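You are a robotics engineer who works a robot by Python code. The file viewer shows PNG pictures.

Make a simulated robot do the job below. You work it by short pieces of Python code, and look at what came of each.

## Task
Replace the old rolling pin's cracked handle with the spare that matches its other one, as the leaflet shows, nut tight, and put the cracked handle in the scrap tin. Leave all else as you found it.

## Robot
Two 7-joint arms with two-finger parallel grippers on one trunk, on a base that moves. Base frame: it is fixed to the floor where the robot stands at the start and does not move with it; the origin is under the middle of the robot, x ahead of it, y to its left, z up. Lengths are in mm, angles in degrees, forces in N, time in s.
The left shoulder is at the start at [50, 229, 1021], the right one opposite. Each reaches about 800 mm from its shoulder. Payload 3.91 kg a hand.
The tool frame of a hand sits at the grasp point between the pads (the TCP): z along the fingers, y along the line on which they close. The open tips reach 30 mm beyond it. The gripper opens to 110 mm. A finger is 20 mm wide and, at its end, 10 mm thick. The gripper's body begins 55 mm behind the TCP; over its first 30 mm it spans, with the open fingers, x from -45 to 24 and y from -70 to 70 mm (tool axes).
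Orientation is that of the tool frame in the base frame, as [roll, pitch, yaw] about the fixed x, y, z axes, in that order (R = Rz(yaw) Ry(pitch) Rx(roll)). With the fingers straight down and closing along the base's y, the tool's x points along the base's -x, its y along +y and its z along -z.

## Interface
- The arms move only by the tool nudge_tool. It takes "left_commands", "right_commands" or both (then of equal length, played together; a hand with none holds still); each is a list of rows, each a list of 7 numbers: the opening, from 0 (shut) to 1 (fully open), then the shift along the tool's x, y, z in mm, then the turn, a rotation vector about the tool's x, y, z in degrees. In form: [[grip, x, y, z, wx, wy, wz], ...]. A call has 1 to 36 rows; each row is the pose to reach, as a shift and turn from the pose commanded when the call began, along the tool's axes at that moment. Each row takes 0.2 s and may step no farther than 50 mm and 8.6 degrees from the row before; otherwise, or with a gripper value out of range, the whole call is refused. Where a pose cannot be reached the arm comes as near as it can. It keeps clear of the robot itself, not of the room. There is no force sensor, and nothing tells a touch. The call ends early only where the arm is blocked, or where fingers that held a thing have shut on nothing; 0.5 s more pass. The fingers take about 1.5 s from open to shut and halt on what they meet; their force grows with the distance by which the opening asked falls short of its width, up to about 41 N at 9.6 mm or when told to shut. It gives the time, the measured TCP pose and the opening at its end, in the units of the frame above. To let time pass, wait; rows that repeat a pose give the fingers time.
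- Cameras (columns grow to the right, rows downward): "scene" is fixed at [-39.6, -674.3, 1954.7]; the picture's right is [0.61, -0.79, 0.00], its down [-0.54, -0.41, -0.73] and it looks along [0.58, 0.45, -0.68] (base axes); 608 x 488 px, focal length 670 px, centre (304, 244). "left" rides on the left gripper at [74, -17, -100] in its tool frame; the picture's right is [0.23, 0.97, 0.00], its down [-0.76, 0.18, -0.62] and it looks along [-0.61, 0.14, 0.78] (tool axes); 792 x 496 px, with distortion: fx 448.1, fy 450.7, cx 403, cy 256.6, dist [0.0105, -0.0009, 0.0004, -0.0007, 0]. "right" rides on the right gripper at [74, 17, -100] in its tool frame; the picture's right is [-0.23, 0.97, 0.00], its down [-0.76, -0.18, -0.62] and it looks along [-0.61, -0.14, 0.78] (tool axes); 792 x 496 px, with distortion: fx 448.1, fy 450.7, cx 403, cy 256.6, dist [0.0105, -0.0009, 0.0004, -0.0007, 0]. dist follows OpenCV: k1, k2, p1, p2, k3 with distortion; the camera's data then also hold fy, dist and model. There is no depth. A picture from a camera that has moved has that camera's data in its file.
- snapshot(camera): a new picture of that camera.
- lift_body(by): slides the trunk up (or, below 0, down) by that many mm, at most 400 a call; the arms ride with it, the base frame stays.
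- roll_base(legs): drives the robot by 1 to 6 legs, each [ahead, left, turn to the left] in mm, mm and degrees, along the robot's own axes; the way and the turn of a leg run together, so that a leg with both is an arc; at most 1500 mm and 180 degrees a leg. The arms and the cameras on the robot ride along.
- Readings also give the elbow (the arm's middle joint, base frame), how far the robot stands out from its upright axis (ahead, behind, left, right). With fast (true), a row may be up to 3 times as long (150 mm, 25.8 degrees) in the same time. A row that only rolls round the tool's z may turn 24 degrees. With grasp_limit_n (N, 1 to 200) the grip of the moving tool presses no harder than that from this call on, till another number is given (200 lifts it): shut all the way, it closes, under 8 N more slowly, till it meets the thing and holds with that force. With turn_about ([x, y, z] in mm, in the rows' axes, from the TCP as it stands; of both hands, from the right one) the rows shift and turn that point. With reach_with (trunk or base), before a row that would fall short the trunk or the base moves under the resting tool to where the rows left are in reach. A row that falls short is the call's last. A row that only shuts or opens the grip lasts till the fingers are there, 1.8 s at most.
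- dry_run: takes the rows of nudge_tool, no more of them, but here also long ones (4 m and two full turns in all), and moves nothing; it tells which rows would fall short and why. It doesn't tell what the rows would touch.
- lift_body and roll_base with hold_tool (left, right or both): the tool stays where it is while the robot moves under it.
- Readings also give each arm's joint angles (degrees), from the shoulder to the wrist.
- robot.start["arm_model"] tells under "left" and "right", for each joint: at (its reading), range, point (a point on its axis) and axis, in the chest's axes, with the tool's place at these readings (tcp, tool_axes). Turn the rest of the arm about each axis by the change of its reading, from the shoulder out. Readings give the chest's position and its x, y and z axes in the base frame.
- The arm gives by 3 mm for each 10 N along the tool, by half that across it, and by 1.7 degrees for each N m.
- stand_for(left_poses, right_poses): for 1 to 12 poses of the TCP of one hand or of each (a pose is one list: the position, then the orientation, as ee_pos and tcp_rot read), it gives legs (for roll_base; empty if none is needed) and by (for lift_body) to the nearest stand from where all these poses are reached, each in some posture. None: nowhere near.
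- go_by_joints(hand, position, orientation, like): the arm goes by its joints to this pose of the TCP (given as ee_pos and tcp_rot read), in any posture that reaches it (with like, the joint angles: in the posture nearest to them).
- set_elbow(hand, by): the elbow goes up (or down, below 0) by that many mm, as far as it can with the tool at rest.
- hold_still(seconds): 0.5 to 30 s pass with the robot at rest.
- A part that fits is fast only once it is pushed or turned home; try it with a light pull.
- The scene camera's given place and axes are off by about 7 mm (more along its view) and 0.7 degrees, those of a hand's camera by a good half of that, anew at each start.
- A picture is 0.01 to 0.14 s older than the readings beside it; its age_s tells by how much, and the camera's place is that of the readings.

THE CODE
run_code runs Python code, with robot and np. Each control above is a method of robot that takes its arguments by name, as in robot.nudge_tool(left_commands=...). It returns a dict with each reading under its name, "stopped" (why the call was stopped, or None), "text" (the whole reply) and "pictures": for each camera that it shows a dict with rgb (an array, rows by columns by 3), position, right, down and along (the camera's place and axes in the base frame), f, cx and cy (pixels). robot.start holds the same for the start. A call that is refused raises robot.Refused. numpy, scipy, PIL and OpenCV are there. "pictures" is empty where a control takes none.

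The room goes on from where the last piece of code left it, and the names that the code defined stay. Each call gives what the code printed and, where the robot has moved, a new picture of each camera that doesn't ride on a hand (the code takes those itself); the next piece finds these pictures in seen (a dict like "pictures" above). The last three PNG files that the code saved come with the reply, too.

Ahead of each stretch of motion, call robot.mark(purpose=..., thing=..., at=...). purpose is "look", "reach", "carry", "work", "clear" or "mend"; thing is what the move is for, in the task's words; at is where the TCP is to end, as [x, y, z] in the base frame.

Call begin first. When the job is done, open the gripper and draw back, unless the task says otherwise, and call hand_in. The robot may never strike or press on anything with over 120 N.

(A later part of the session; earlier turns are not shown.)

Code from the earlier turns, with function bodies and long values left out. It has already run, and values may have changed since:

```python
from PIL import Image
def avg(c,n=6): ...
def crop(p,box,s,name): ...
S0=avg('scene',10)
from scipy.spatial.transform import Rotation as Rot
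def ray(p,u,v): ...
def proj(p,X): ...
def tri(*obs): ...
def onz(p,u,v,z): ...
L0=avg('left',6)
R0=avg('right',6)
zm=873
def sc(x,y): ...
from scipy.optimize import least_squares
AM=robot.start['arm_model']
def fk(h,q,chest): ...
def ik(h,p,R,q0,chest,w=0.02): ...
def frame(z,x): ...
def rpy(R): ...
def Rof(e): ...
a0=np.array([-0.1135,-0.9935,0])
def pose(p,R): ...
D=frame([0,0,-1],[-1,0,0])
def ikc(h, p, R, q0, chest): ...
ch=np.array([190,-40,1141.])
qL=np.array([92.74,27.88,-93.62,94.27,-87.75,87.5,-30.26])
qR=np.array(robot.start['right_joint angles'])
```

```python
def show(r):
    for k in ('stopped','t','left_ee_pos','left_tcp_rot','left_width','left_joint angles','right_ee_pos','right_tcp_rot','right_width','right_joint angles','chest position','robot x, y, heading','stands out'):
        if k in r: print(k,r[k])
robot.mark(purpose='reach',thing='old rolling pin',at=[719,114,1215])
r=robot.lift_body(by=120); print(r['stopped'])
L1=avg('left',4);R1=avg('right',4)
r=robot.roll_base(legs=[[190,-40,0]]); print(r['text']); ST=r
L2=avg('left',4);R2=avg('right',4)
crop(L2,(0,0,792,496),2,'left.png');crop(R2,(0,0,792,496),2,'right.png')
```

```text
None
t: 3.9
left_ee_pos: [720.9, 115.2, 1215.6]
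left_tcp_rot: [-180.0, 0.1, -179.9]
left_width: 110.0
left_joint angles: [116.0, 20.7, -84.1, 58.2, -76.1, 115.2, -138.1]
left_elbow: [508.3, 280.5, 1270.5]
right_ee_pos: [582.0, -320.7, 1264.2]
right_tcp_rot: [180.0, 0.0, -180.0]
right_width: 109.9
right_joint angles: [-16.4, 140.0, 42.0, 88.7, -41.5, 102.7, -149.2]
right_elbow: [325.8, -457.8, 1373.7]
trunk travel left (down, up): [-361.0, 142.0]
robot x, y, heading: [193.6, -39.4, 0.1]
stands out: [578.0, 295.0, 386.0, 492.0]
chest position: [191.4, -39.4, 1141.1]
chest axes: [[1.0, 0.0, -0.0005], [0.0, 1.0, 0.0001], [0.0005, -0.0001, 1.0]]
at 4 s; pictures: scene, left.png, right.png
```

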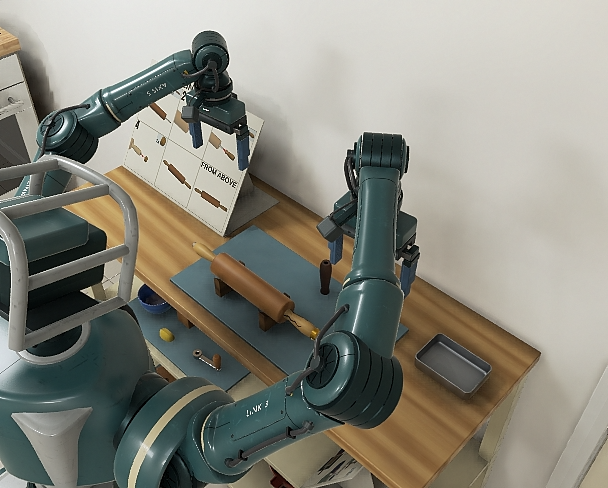

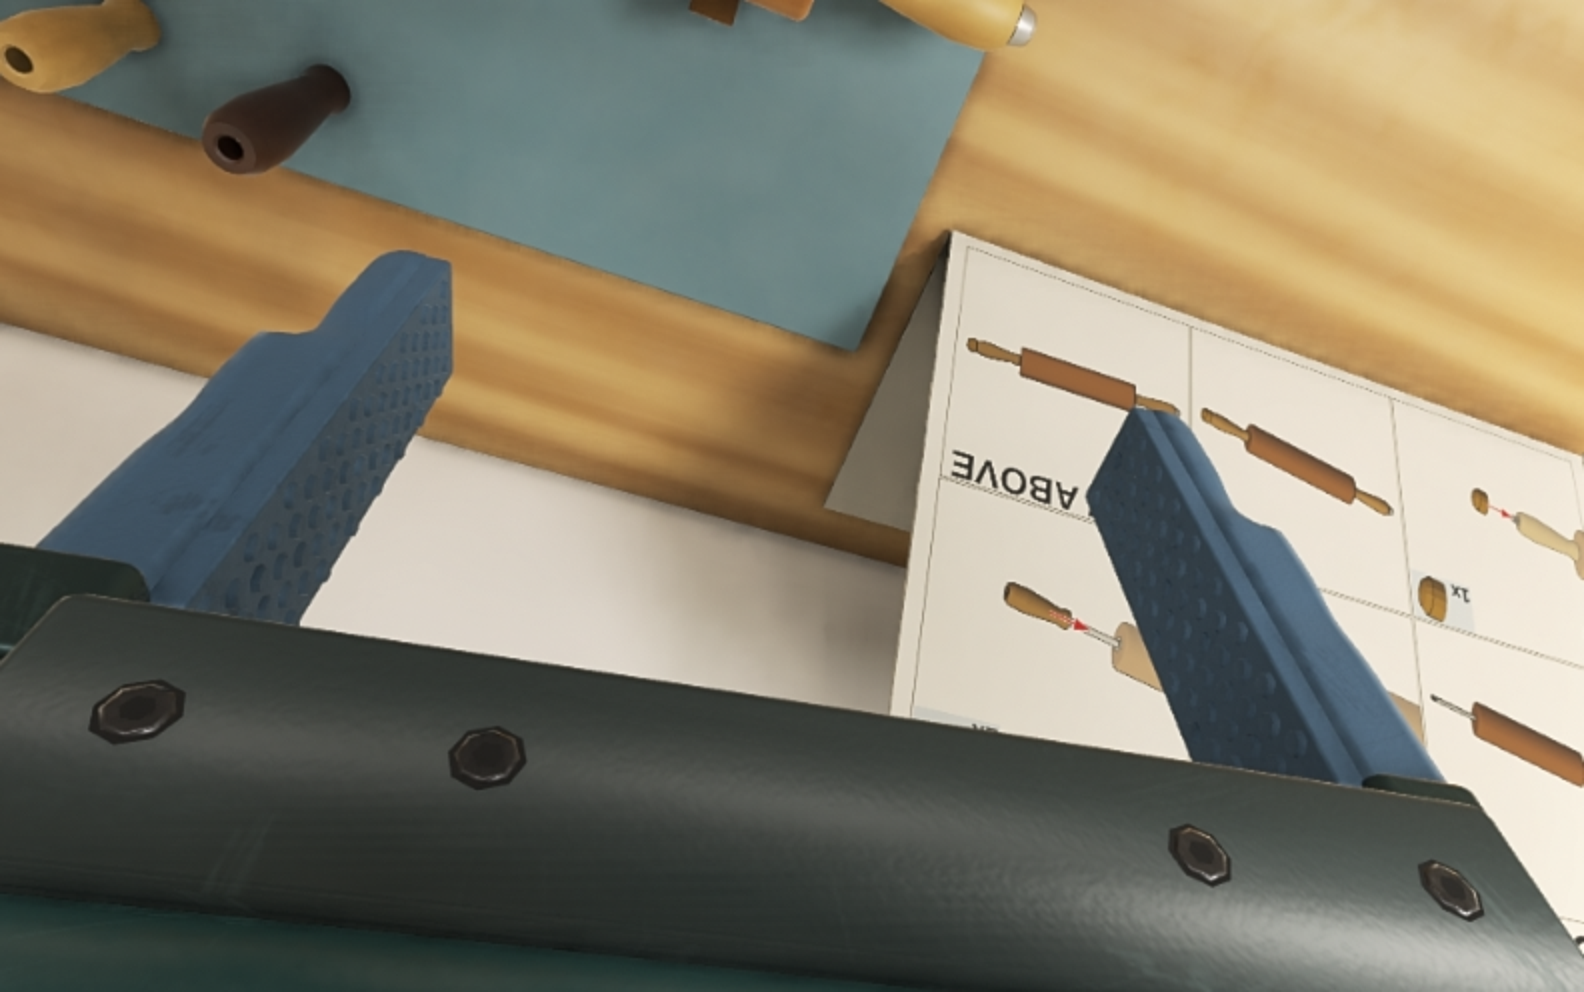

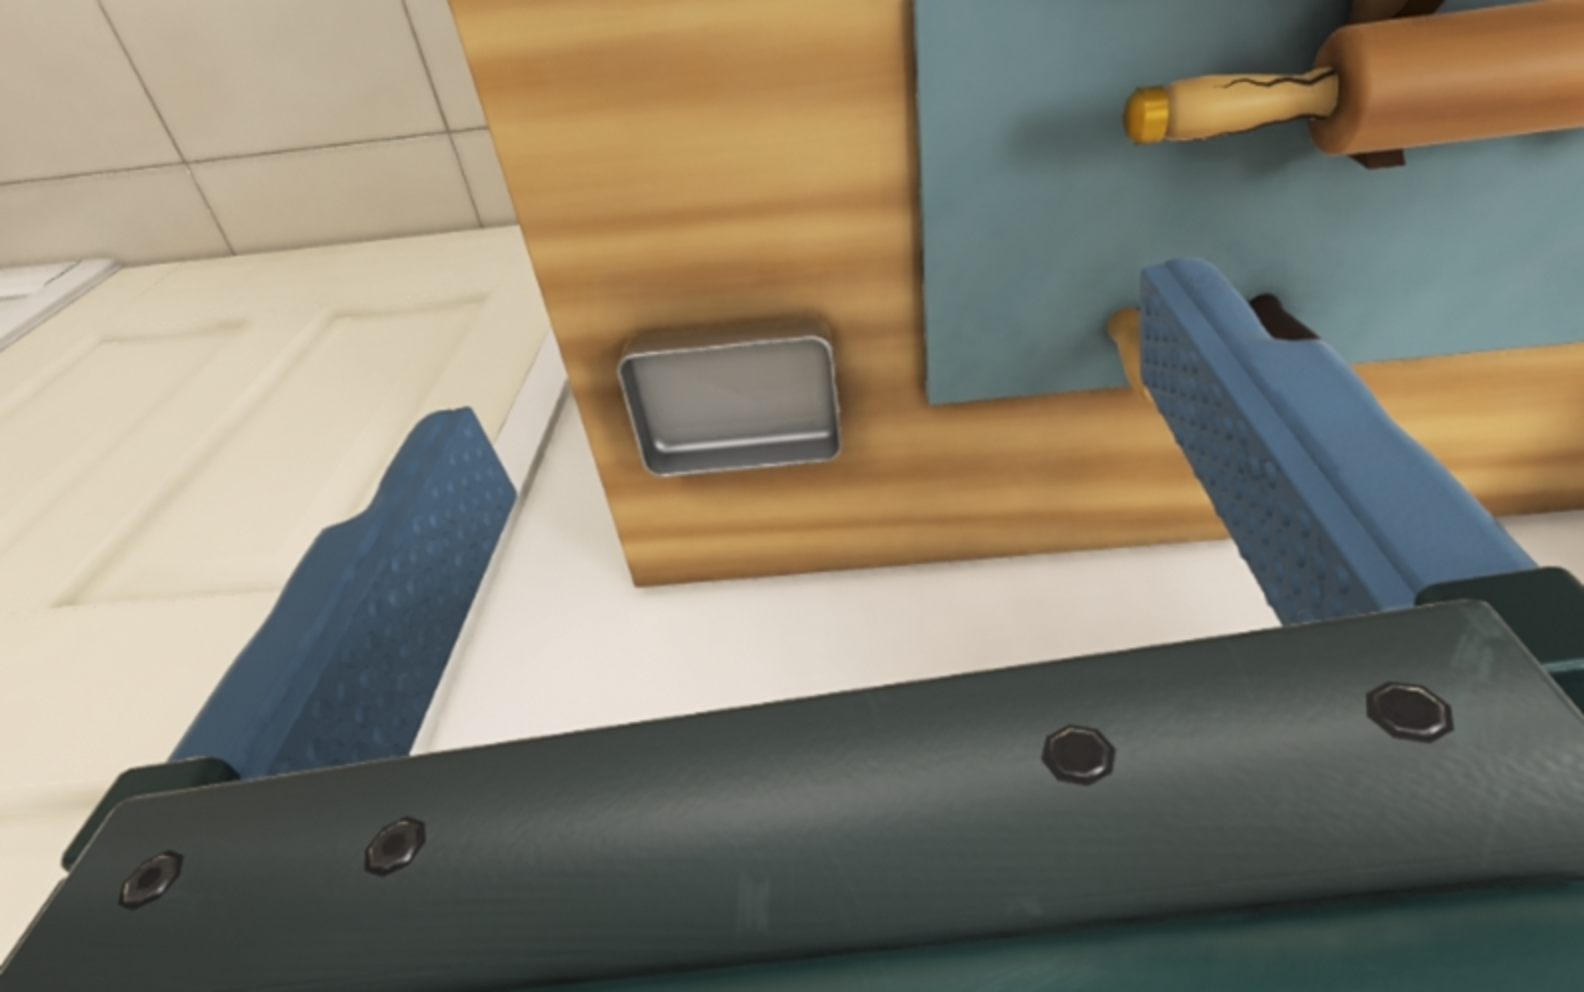

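```python
S2=avg('scene',8)
im=Image.fromarray(L2['rgb']).crop((460,140,792,400)).rotate(180);im.resize((im.width*5,im.height*5),Image.BICUBIC).save('a.png')
crop(S2,(180,230,340,350),9,'b.png')
crop(R2,(550,0,720,100),9,'c.png')
print('nut',tri((R0,530+37.5,260+38.5),(R2,575,57)))
print('lend',tri((L0,407.5,284.5),(L2,511,12.5)))
print('light top',tri((S0,*sc(919,331)),(L2,9,29.5)))
print('dark top',tri((S0,*sc(780,212)),(L2,115,73.5)))
print('mat fl',tri((S0,*sc(418,27)),(L2,427.5,175)))
print('mat fr',tri((S0,*sc(1193,548)),(R2,464.5,202)))
print('tab fr',tri((S0,540.7,352.3),(R2,317.5,292.5)))
for s,rr in (((400+315/8,320+103/8),(418,229)),((400+732/8,320+380/8),(325,236)),((400+545/8,320+585/8),(311,180)),((400+125/8,320+288/8),(413.5,169))):
    print('tin',tri((S0,s[0]-.5,s[1]-.5),(R2,*rr)))
```

```text
nut (array([ 657.08, -175.28,  919.39]), [0.9, 0.9])
lend (array([697.  , 197.41, 922.17]), [0.6, 0.6])
light top (array([ 790.26, -169.95,  945.95]), [0.9, 0.9])
dark top (array([799.54, -91.05, 960.81]), [0.5, 0.5])
mat fl (array([873.53, 179.73, 870.8 ]), [1.2, 1.2])
mat fr (array([ 815.8 , -296.37,  875.16]), [2.1, 2.1])
tab fr (array([ 934.2 , -538.7 ,  862.99]), [0.1, 0.1])
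tin (array([ 824.5 , -359.57,  902.33]), [1.8, 1.8])
tin (array([ 814.71, -480.22,  894.18]), [0.8, 0.8])
tin (array([ 736.48, -470.84,  889.71]), [0.6, 0.6])
tin (array([ 748.31, -348.63,  894.27]), [0.1, 0.1])
at 4 s; pictures: a.png, b.png, c.png
```

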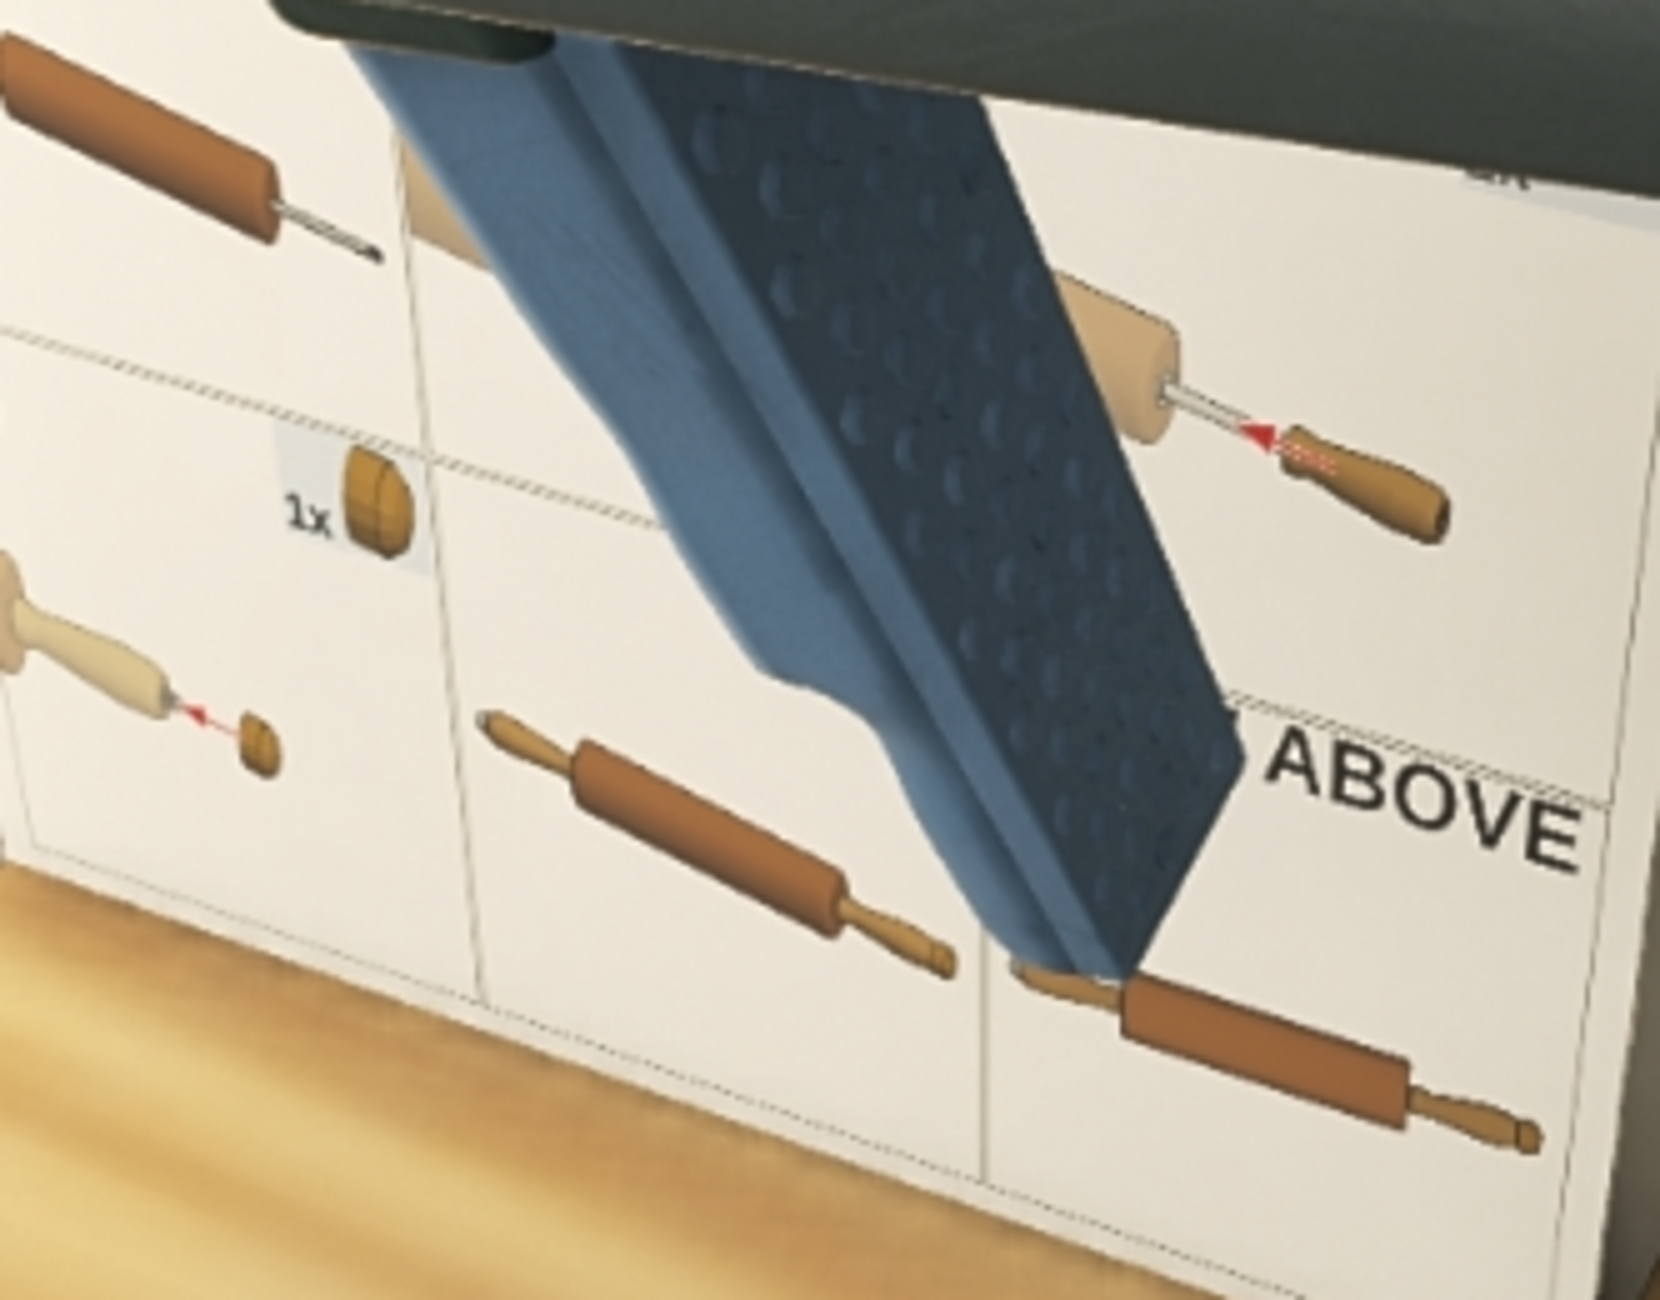

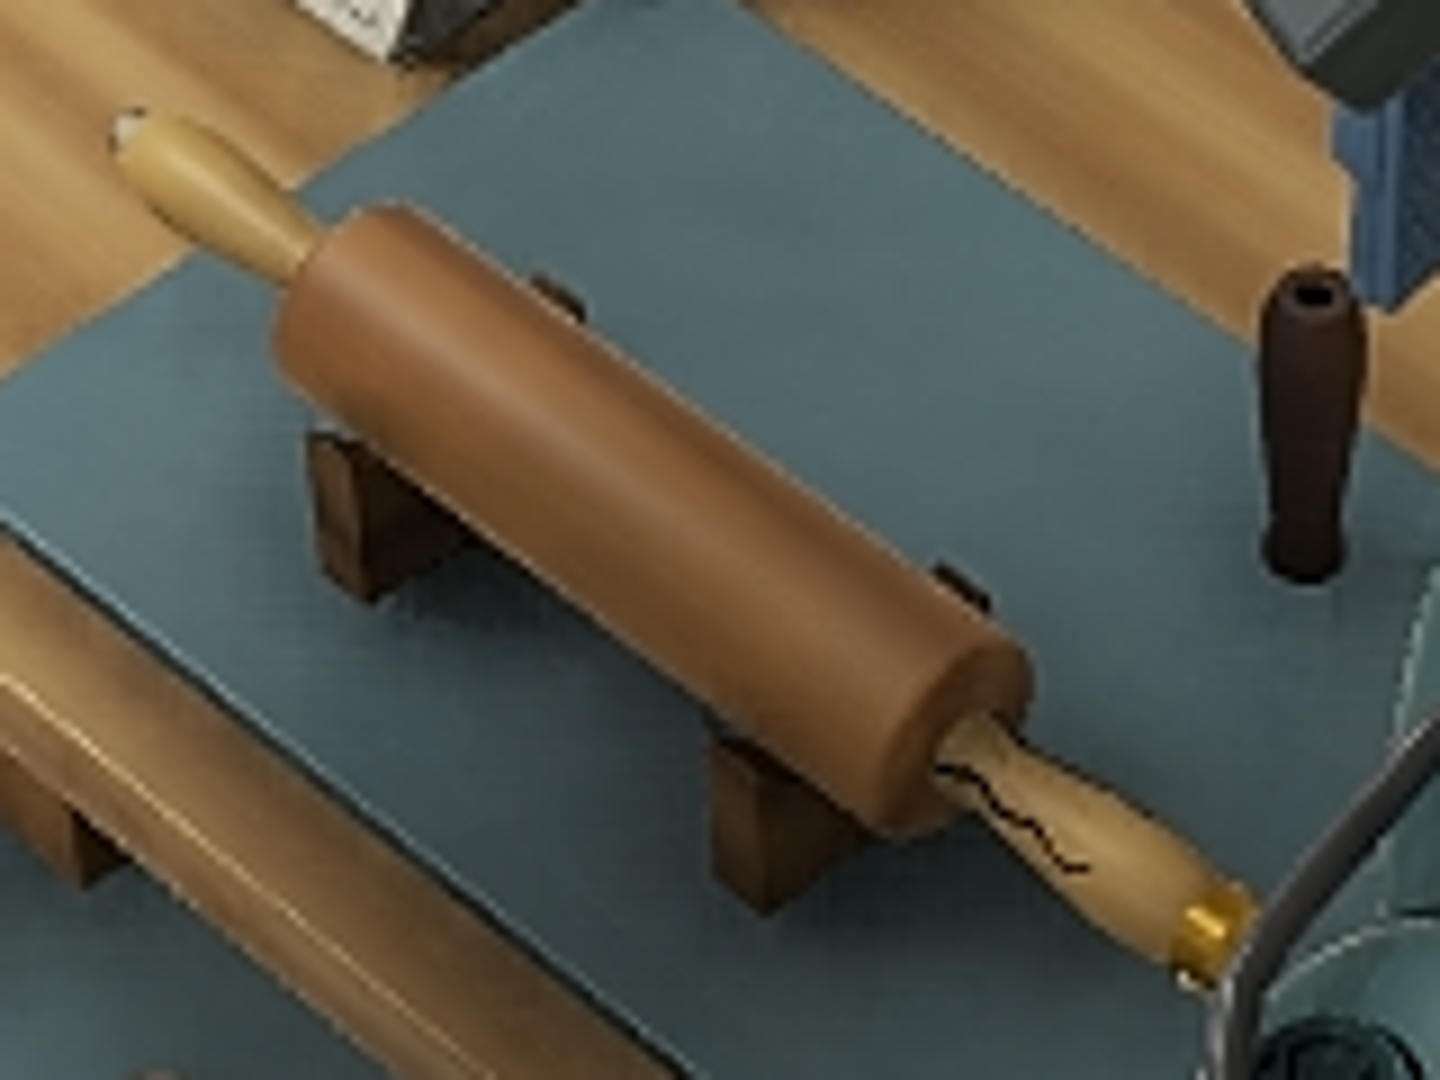

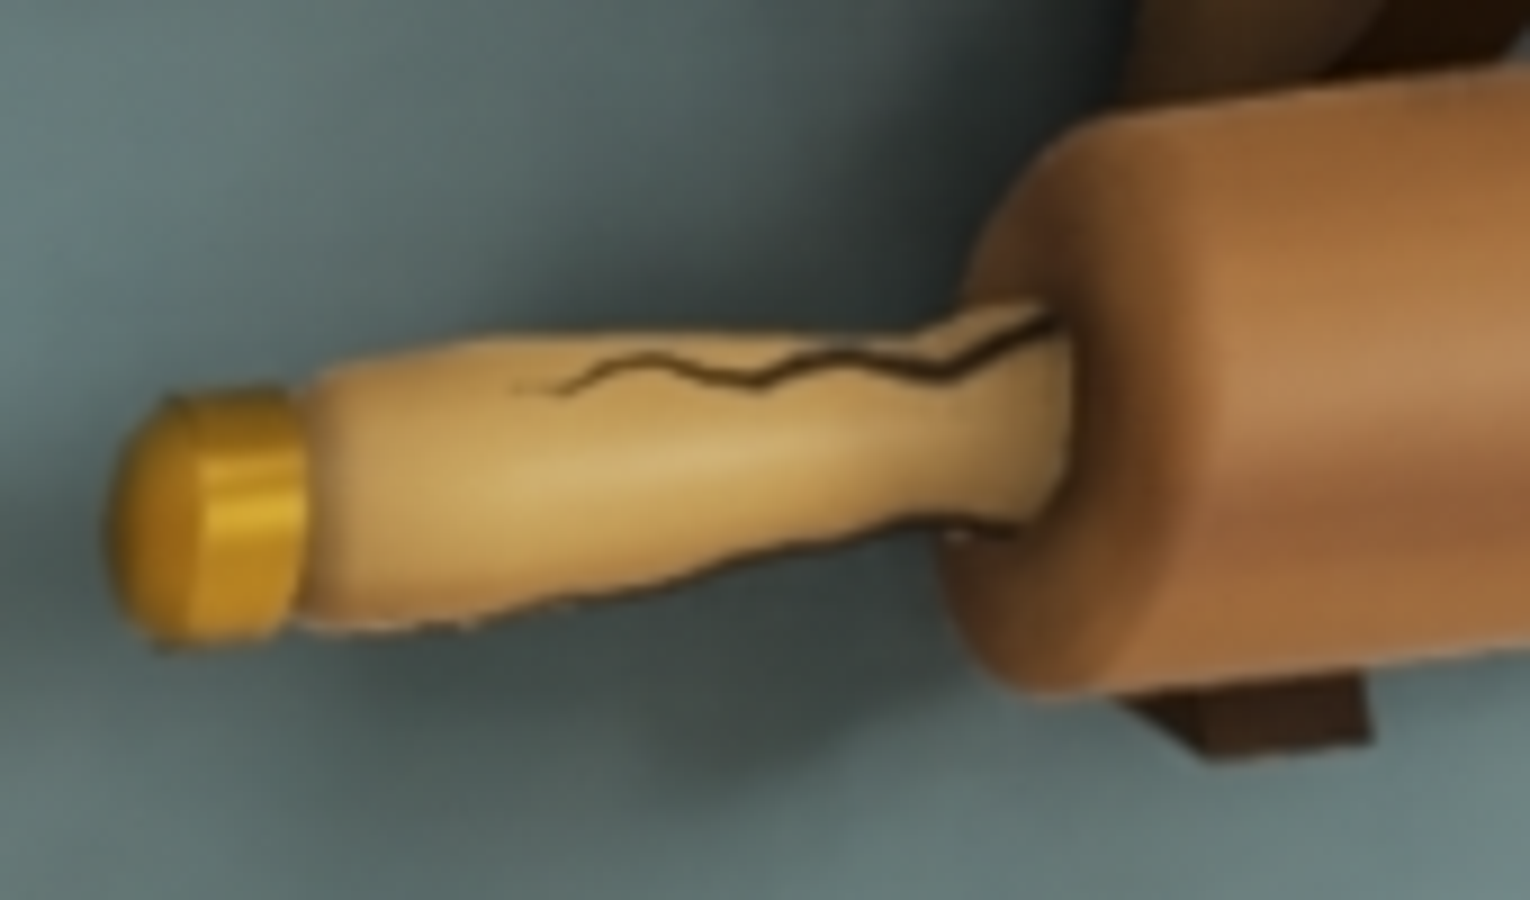

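```python
from scipy.interpolate import CubicSpline, PchipInterpolator
from scipy.spatial.transform import Slerp
def cur(h): return np.array(ST[h+'_ee_pos'],float),Rof(ST[h+'_tcp_rot'])
CMD={h:cur(h) for h in ('left','right')}; GR={'left':1.0,'right':1.0}
def Rz(d): return Rot.from_euler('z',d,degrees=True).as_matrix()
def dense(p0,R0,wps,blend=0.12,N=400):
    ps=[p0]+[np.array(w[0],float) for w in wps];Rs=[R0]+[w[1] for w in wps]
    c=[0]
    for i in range(len(wps)):
        c.append(c[-1]+max(np.linalg.norm(ps[i+1]-ps[i])/40,np.degrees(Rot.from_matrix(Rs[i].T@Rs[i+1]).magnitude())/8,1e-3))
    t=np.linspace(0,c[-1],N)
    P_=np.stack([np.interp(t,c,[p[k] for p in ps]) for k in range(3)],1)
    Q=Slerp(c,Rot.from_matrix(Rs))(np.clip(t,0,c[-1]))
    if len(wps)>1 and blend>0:
        from scipy.ndimage import uniform_filter1d
        n=int(N*blend)|1
        E=np.r_[2*P_[0]-P_[n:0:-1],P_,2*P_[-1]-P_[-2:-n-2:-1]]
        P_=uniform_filter1d(E,n,axis=0)[n:-n]
    return P_,Q
def sample(P_,Q,v,w,n=None):
    ds=np.maximum(np.linalg.norm(np.diff(P_,axis=0),axis=1)/v,np.degrees((Q[:-1].inv()*Q[1:]).magnitude())/w)+1e-9
    s=np.r_[0,np.cumsum(ds)]
    def prof(n): return np.minimum(1,np.minimum(np.arange(1,n+1),np.arange(n,0,-1))/2.5)
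    if n is None:
        n=1
        while prof(n).sum()<s[-1]: n+=1
    f=np.cumsum(prof(n));f=np.clip(f/f[-1]*s[-1],0,s[-1])
    return np.stack([np.interp(f,s,P_[:,k]) for k in range(3)],1),Slerp(s,Q)(f).as_matrix()
def torows(h,ps,Rs,gs):
    p0,R0=CMD[h]
    return [[float(g)]+[float(x) for x in np.r_[R0.T@(p-p0),np.degrees(Rot.from_matrix(R0.T@R).as_rotvec())]] for p,R,g in zip(ps,Rs,gs)]
def plan(h,wps,g=None,v=40,w=8,n=None,gspan=(0,1),blend=0.12):
    ps,Rs=sample(*dense(*CMD[h],wps,blend),v,w,n)
    g=GR[h] if g is None else g
    gs=np.interp(np.arange(1,len(ps)+1)/len(ps),gspan,[GR[h],g])
    return torows(h,ps,Rs,gs)
def run(left=None,right=None,quiet=False,**kw):
    global ST
    a={}
    if left is not None:a['left_commands']=left
    if right is not None:a['right_commands']=right
    r=robot.nudge_tool(**a,**kw);ST=r
    for h,rows in (('left',left),('right',right)):
        if rows is None: continue
        p0,R0=CMD[h];l=rows[-1];GR[h]=l[0]
        CMD[h]=(p0+R0@np.array(l[1:4]),R0@Rot.from_rotvec(np.radians(l[4:7])).as_matrix())
        p,R=cur(h)
        if not quiet: print(h,'t',r['t'],'pos',p,'w',r[h+'_width'],'q',r[h+'_joint angles'],'\n   err(tool)',CMD[h][1].T@(p-CMD[h][0]),np.degrees(Rot.from_matrix(CMD[h][1].T@R).as_rotvec()),'chest',r['chest position'])
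        if r['stopped']: CMD[h]=cur(h)
    if r['stopped']: print('STOPPED',r['text'])
    return r
def shot(h,n=4):
    p=avg(h,n)
    if h!='scene': p['tcp']=cur(h);p['w']=ST[h+'_width'];p['hand']=h
    p['ltcp']=cur('left')
    return p
a0=np.array([-0.110,-0.994,0]);a0/=np.linalg.norm(a0)
RL0=frame([0,0,-1],a0)
robot.mark(purpose='reach',thing='old rolling pin',at=[676,12,915])
rows=plan('left',[([676,12,1000],RL0)],g=0.8);print(len(rows))
r=run(left=rows);print(r['text'])
L3=shot('left');crop(L3,(0,0,792,496),2,'left.png')
```

```text
13
left t 7.1 pos [ 675.6   12.6 1000.5] w 87.0 q [109.3, 18.5, -107.8, 86.7, -71.0, 80.2, -32.6] 
   err(tool) [-0.55  0.46 -0.5 ] [ 0.2  -0.1  -0.01] chest [189.8, -37.9, 1141.5]
t: 7.1
left_ee_pos: [675.6, 12.6, 1000.5]
left_tcp_rot: [-179.8, 0.1, -96.3]
left_width: 87.0
left_joint angles: [109.3, 18.5, -107.8, 86.7, -71.0, 80.2, -32.6]
left_elbow: [527.6, 270.3, 1232.4]
right_ee_pos: [582.2, -320.9, 1264.5]
right_tcp_rot: [180.0, 0.0, -180.0]
right_width: 109.9
right_joint angles: [-16.4, 140.1, 42.1, 88.6, -41.5, 102.8, -149.3]
right_elbow: [325.8, -457.8, 1373.7]
left joints allow a turn about the tool's z of: [140.0, -220.0]
trunk travel left (down, up): [-361.0, 142.0]
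robot x, y, heading: [194.1, -39.5, 0.1]
stands out: [544.0, 295.0, 376.0, 492.0]
chest position: [189.8, -37.9, 1141.5]
chest axes: [[1.0, 0.0, 0.0], [0.0, 1.0, 0.0], [0.0, 0.0, 1.0]]
at 7 s; pictures: scene, left.png
```

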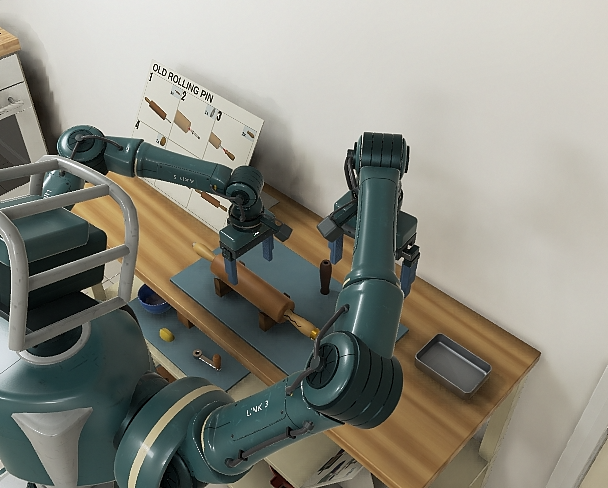

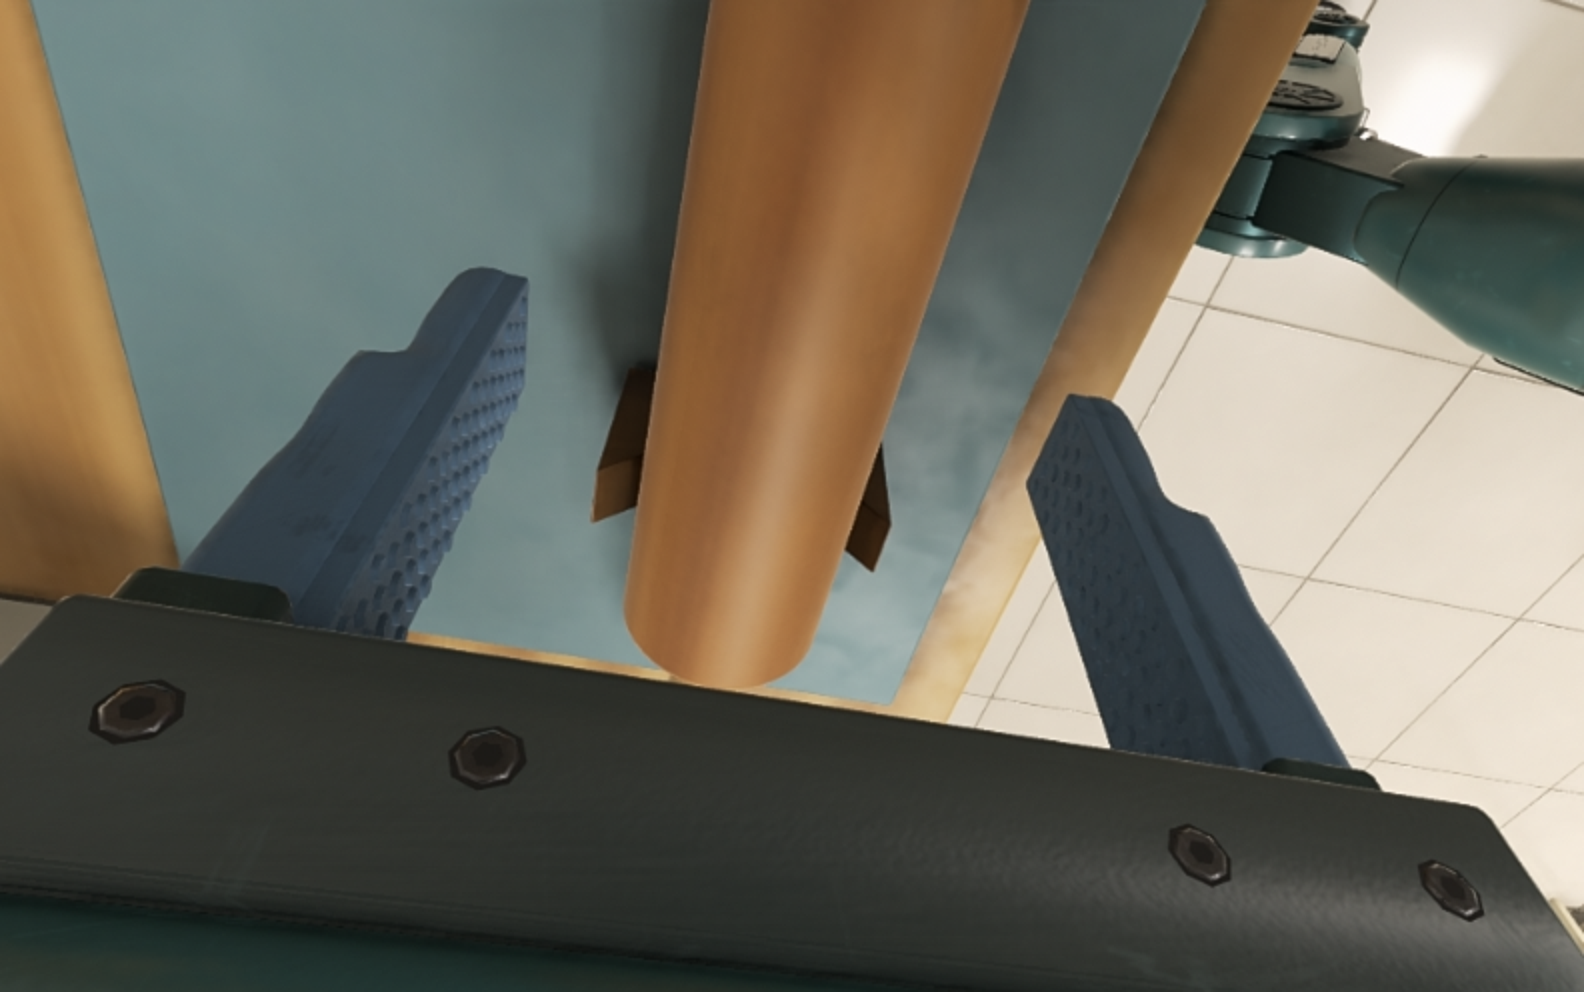

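```python
def toolcam(p):
    t,R=p['tcp'];q=dict(p)
    q['position']=R.T@(p['position']-t)
    for k in ('right','down','along'): q[k]=R.T@p[k]
    return q
Lt=toolcam(L3);print(Lt['position'],Lt['right'],Lt['down'],Lt['along'])
for w,pts in ((110,[(451,261),(452,368),(1133,408),(1087,495)]),(87,[(527,278),(526,380),(1069,394),(1027,485)])):
    for (u,v) in pts: print(w,onz(Lt,u/2-.5,v/2-.5,30))
R3=shot('right');Rt=toolcam(R3);print(Rt['position'],Rt['right'],Rt['down'],Rt['along'])
for (u,v) in [(469,407),(517,493),(1141,270),(1141,376)]: print(onz(Rt,u/2-.5,v/2-.5,30))
def plane(p,a,b):
    o,d1=ray(p,*a);_,d2=ray(p,*b);n=np.cross(d1,d2);return o,n/np.linalg.norm(n)
def h2(*a): return (a[0]/2-.5,a[1]/2-.5)
o,n1=plane(L3,h2(709,2),h2(626,590));_,n2=plane(L3,h2(1029,2),h2(812,640))
nm=n1+n2;nm/=np.linalg.norm(nm);d=np.cross(n1,n2);d/=np.linalg.norm(d);half=np.arccos(n1@n2)/2
print('dir',d,'half',np.degrees(half))
for z in (918,922,926):
    pts=[np.array([o[0]-(nm[1]*(y-o[1])+nm[2]*(z-o[2]))/nm[0],y,z]) for y in (-40,12,110)]
    print(pts,'r',np.sin(half)*np.linalg.norm(np.cross(pts[1]-o,a0)))
print(tri((L3,*h2(891,705)),(L0,442,173.5)))
```

```text
[  73.79  -17.47 -100.97] [ 0.23  0.97 -0.  ] [-0.76  0.18 -0.62] [-0.61  0.14  0.78]
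110 [  7.77 -57.65  30.  ]
110 [-11.07 -57.78  30.  ]
110 [ 7.26 55.21 30.  ]
110 [-11.77  55.29  30.  ]
87 [  7.63 -46.32  30.  ]
87 [-10.6  -45.84  30.  ]
87 [ 7.36 43.47 30.  ]
87 [-12.12  43.71  30.  ]
[ 75.4  16.3 -99.9] [-0.23  0.97  0.  ] [-0.76 -0.18 -0.62] [-0.61 -0.14  0.78]
[  9.94 -57.72  30.  ]
[ -8.74 -57.54  30.  ]
[ 9.   52.96 30.  ]
[-9.78 52.95 30.  ]
dir [ 0.11  0.99 -0.01] half 8.6253080324655
[array([670.38, -40.  , 918.  ]), array([676.11,  12.  , 918.  ]), array([686.91, 110.  , 918.  ])] r 27.61685791371133
[array([670.74, -40.  , 922.  ]), array([676.47,  12.  , 922.  ]), array([687.28, 110.  , 922.  ])] r 27.014536777576275
[array([671.1, -40. , 926. ]), array([676.84,  12.  , 926.  ]), array([687.64, 110.  , 926.  ])] r 26.412215641865888
(array([618.98, 208.69, 871.97]), [1.0, 1.0])
at 7 s; pictures: none, as the robot has not moved
```

```python
PG=np.array([675.6,12,916.])
rows=plan('left',[(PG,RL0)],g=0.68,v=30)
rows.append([0.0]+rows[-1][1:])
r=run(left=rows)
s=robot.snapshot(camera='left');print([k for k in s.keys()]);print(s['text'])
L4=shot('left');crop(L4,(0,0,792,496),2,'left.png')
ch=np.array([191,-39,1141.])
for th,yw in ((30,6.3),(35,6.3)):
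    u=np.array([-np.sin(np.radians(yw))*np.cos(np.radians(th)),-np.cos(np.radians(yw))*np.cos(np.radians(th)),np.sin(np.radians(th))])
    C=np.array([660,30,1030.])
    for d in (200,320):
        print('   R',d,ikc('right',C+u*d,frame(-u,[0,0,1]),np.array([100,25,-95,80,-85,85,0.]),ch))
for p in ([790,-170,945],[790,-170,1020],[660,-235,905],[780,-415,900]):
    print(p,ikc('right',np.array(p,float),frame([0,0,-1],[0,1,0]),np.array([100,25,-95,80,-85,85,0.]),ch))
```

```text
left t 9.6 pos [675.   12.1 915.9] w 53.3 q [102.0, 17.3, -113.0, 87.2, -77.2, 71.6, -30.8] 
   err(tool) [-0.03  0.61  0.1 ] [ 0.3  -0.1   0.09] chest [189.7, -37.9, 1142.0]
['stopped', 'text', 'taken', 'pictures']
taken
   R 200 (array([ 83.,  56., -66., 108., -55.,  58., -37.]), np.float64(0.0), array([ 430., -514., 1127.]))
   R 320 (array([ 94.,  67., -68., 100., -40.,  72., -46.]), np.float64(0.0), array([ 377., -547., 1158.]))
   R 200 (array([ 90.,  53., -69., 106., -57.,  62., -32.]), np.float64(0.0), array([ 444., -503., 1149.]))
   R 320 (array([102.,  63., -72.,  98., -43.,  76., -40.]), np.float64(0.0), array([ 395., -535., 1180.]))
[790, -170, 945] (array([  94.,   17., -100.,   56.,  -82.,   85.,  -52.]), np.float64(0.0), array([ 543., -340., 1158.]))
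[790, -170, 1020] (array([ 103.,   16., -102.,   54.,  -75.,   90.,  -53.]), np.float64(0.0), array([ 538., -334., 1204.]))
[660, -235, 905] (array([  91.,   44., -100.,  100.,  -91.,   81.,  -34.]), np.float64(0.0), array([ 477., -469., 1142.]))
[780, -415, 900] (array([ 87.,  42., -95.,  54., -88.,  83., -77.]), np.float64(0.0), array([ 485., -460., 1126.]))
at 10 s; pictures: scene, left.png
```

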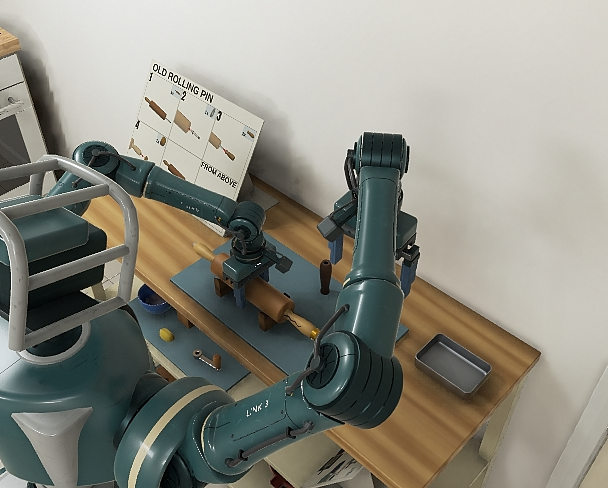

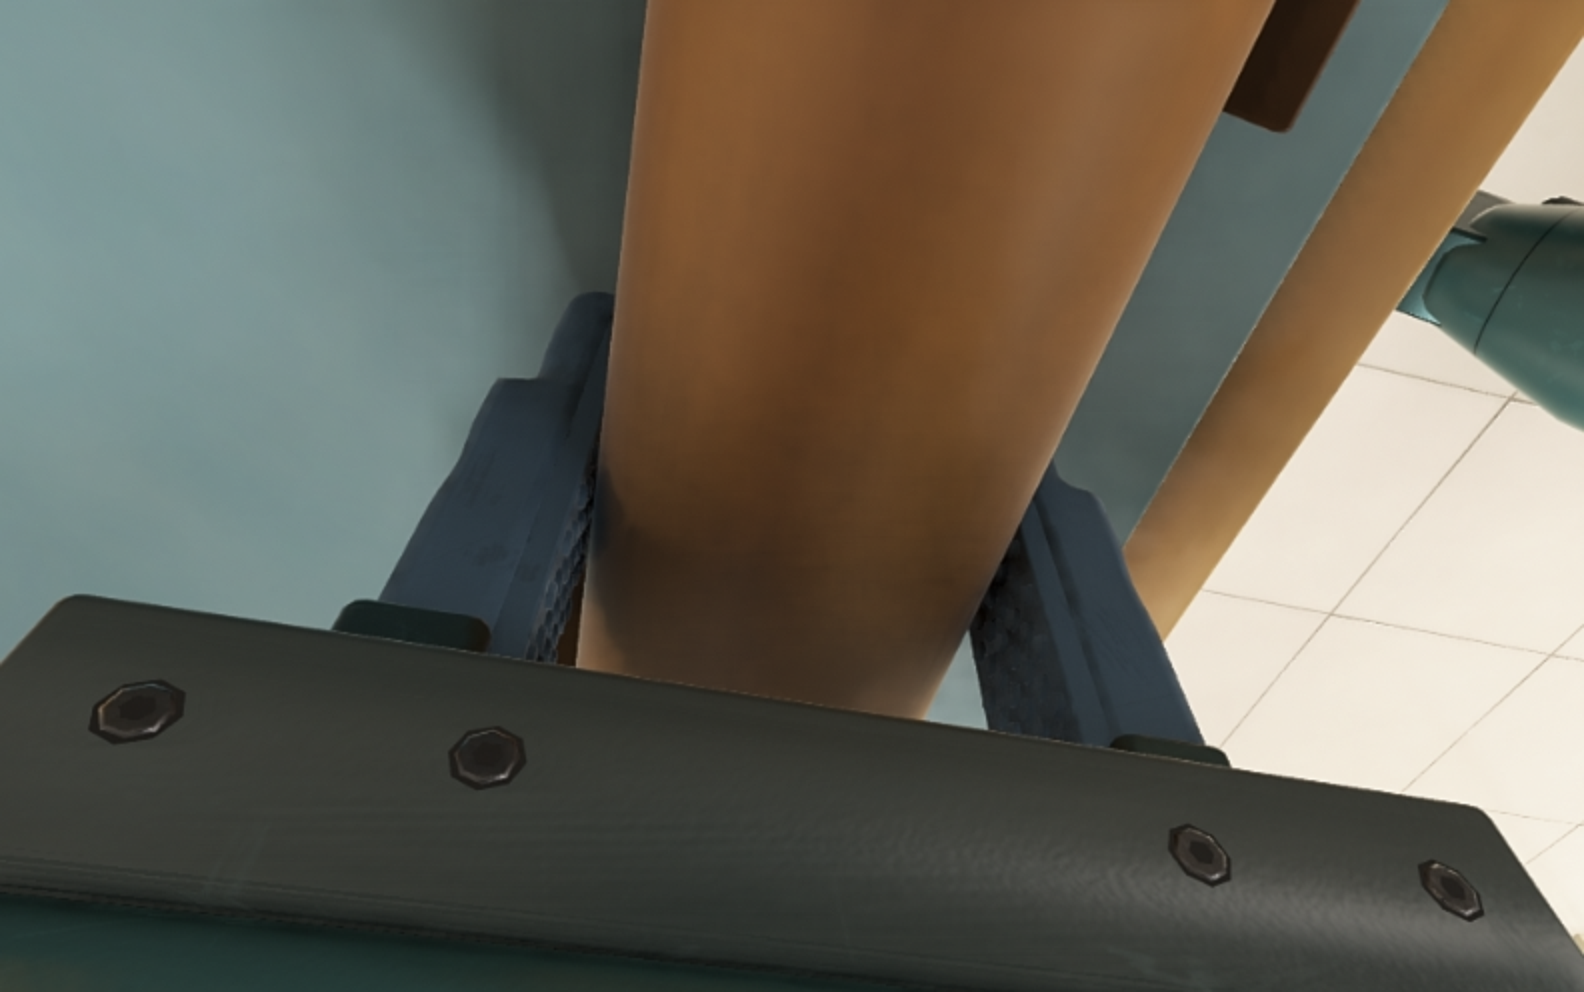

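```python
th=np.radians(30)
U=a0*np.cos(th)+np.array([0,0,np.sin(th)]);N_=-a0*np.sin(th)+np.array([0,0,np.cos(th)])
C=np.array([660,60,1030.]);RLW=frame(-N_,U);RR=frame(-U,N_)
pst=C+N_*6+U*300
q1,e,el=ikc('right',pst,RR,np.array([100,25,-95,80,-85,85,0.]),ch);print(pst,q1,e,el)
q0=np.array(ST['right_joint angles'])
for t in np.linspace(0,1,9):
    p,R,pts=fk('right',q0+(q1-q0)*t,ch);print(p,R[:,2],pts[3],pts[5])
rows=plan('right',[(pst,RR)],g=0.5);print(len(rows));print(robot.dry_run(right_commands=rows)['text'])
```

```text
[ 631.75 -195.25 1185.2 ] [ 92.  62. -67. 104. -45.  66. -40.] 0.0 [ 403. -533. 1155.]
[ 580.19 -320.2  1263.67] [ 0.  0. -1.] [ 324.68 -456.99 1372.85] [ 580.12 -320.45 1453.67]
[ 564.28 -392.36 1267.86] [ 0.14  0.14 -0.98] [ 268.84 -498.43 1347.4 ] [ 538.44 -418.85 1454.23]
[ 551.44 -444.19 1250.84] [ 0.26  0.29 -0.92] [ 229.93 -532.49 1303.48] [ 502.56 -499.33 1425.96]
[ 551.87 -468.12 1220.39] [ 0.35  0.44 -0.83] [ 213.92 -557.72 1249.66] [ 486.11 -552.51 1377.4 ]
[ 568.43 -460.37 1189.15] [ 0.39  0.59 -0.71] [ 222.73 -573.09 1196.31] [ 495.05 -572.45 1323.88]
[ 595.44 -421.78 1168.65] [ 0.37  0.72 -0.59] [ 253.76 -578.08 1153.71] [ 525.28 -557.7  1281.36]
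[ 621.58 -357.89 1164.08] [ 0.3   0.81 -0.51] [ 300.42 -572.67 1130.08] [ 564.56 -511.55 1260.19]
[ 635.52 -278.15 1172.06] [ 0.2   0.86 -0.47] [ 353.39 -557.35 1130.15] [ 597.89 -441.53 1261.44]
[ 631.67 -194.53 1182.72] [ 0.09  0.86 -0.5 ] [ 402.38 -533.05 1154.4 ] [ 613.83 -358.24 1277.5 ]
16
every row is in reach
at 10 s; pictures: scene
```

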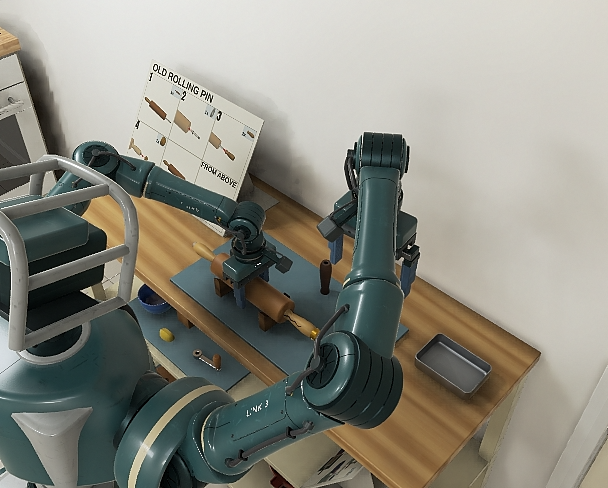

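```python
robot.mark(purpose='carry',thing='old rolling pin',at=[float(x) for x in C])
rows=plan('left',[(PG+[0,0,40],RL0),(C,RLW)],v=20,w=5,blend=0.2);print(len(rows))
r=run(left=rows)
L5=shot('left');crop(L5,(0,0,792,496),2,'left.png')
R5=shot('right');crop(R5,(0,0,792,496),1,'right.png')
```

```text
10
left t 12.1 pos [ 660.3   61.7 1030.9] w 53.3 q [103.5, 42.8, -98.5, 97.1, -58.5, 67.9, -47.4] 
   err(tool) [-1.04 -0.11 -1.64] [-0.04  0.1   0.25] chest [190.2, -37.9, 1141.5]
at 12 s; pictures: scene, left.png, right.png
```

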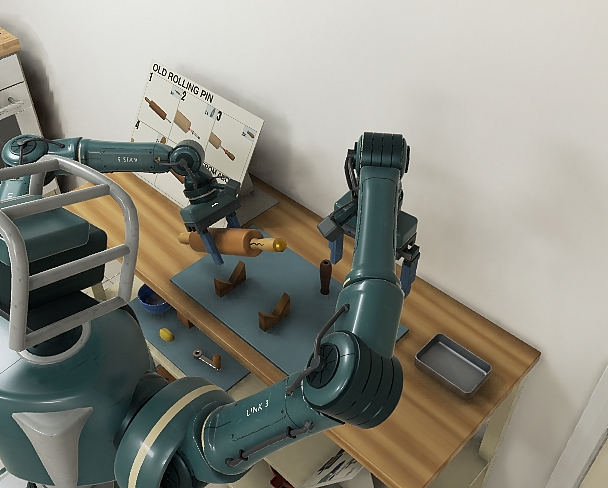

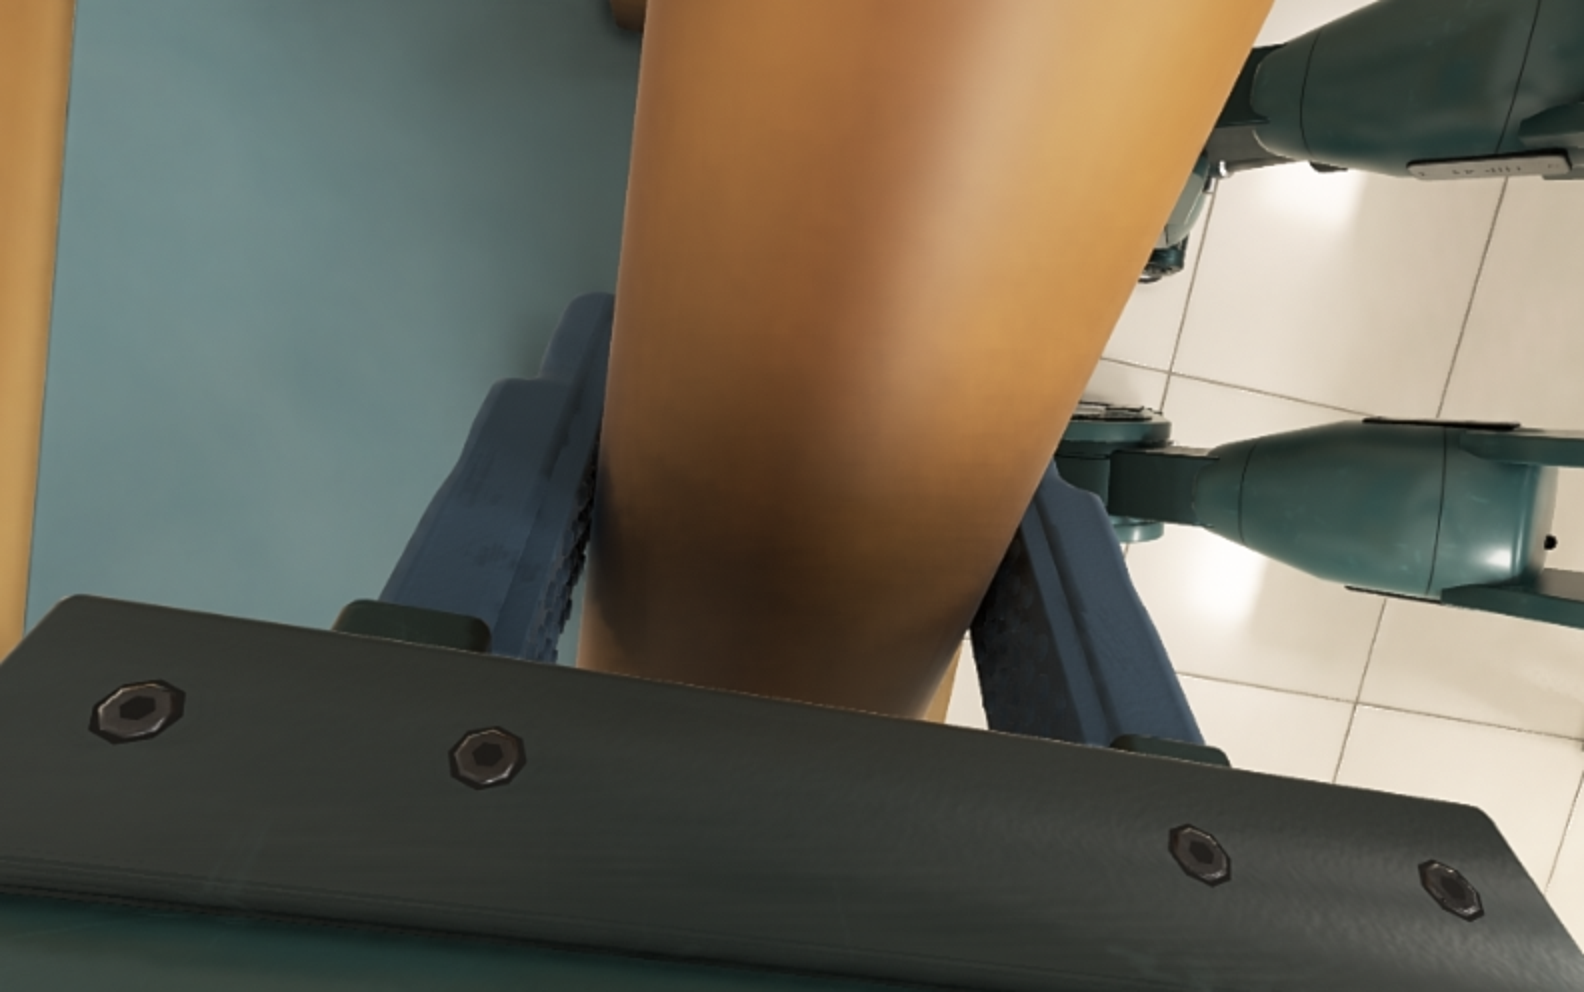

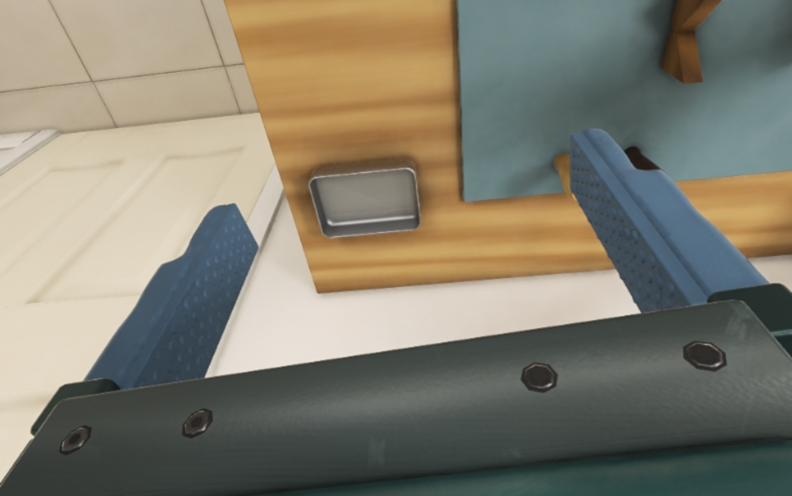

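```python
S5=shot('scene')
robot.mark(purpose='reach',thing='nut',at=[float(x) for x in C+N_*6+U*212])
r=robot.go_by_joints(hand='right',position=[float(x) for x in pst],orientation=[float(x) for x in rpy(RR)],like=[float(x) for x in q1]);ST=r;print(r['text'])
CMD['right']=(pst.copy(),RR.copy())
R6=shot('right');crop(R6,(0,0,792,496),2,'right.png')
```

```text
t: 18.4
left_ee_pos: [660.4, 61.3, 1031.0]
left_tcp_rot: [180.0, -30.0, -96.6]
left_width: 53.3
left_joint angles: [103.3, 42.7, -98.3, 97.0, -58.7, 68.1, -47.2]
left_elbow: [477.6, 384.4, 1194.8]
right_ee_pos: [631.3, -194.1, 1185.3]
right_tcp_rot: [-179.9, -60.0, 83.5]
right_width: 109.9
right_joint angles: [140.9, 58.3, -129.4, 104.0, -13.7, 53.8, -64.4]
right_elbow: [362.0, -523.6, 1269.2]
trunk travel left (down, up): [-361.0, 142.0]
robot x, y, heading: [190.5, -38.5, 0.0]
stands out: [533.0, 295.0, 490.0, 557.0]
chest position: [190.1, -37.8, 1141.7]
chest axes: [[1.0, 0.0, -0.0004], [0.0, 1.0, -0.0001], [0.0004, 0.0001, 1.0]]
at 18 s; pictures: scene, right.png
```

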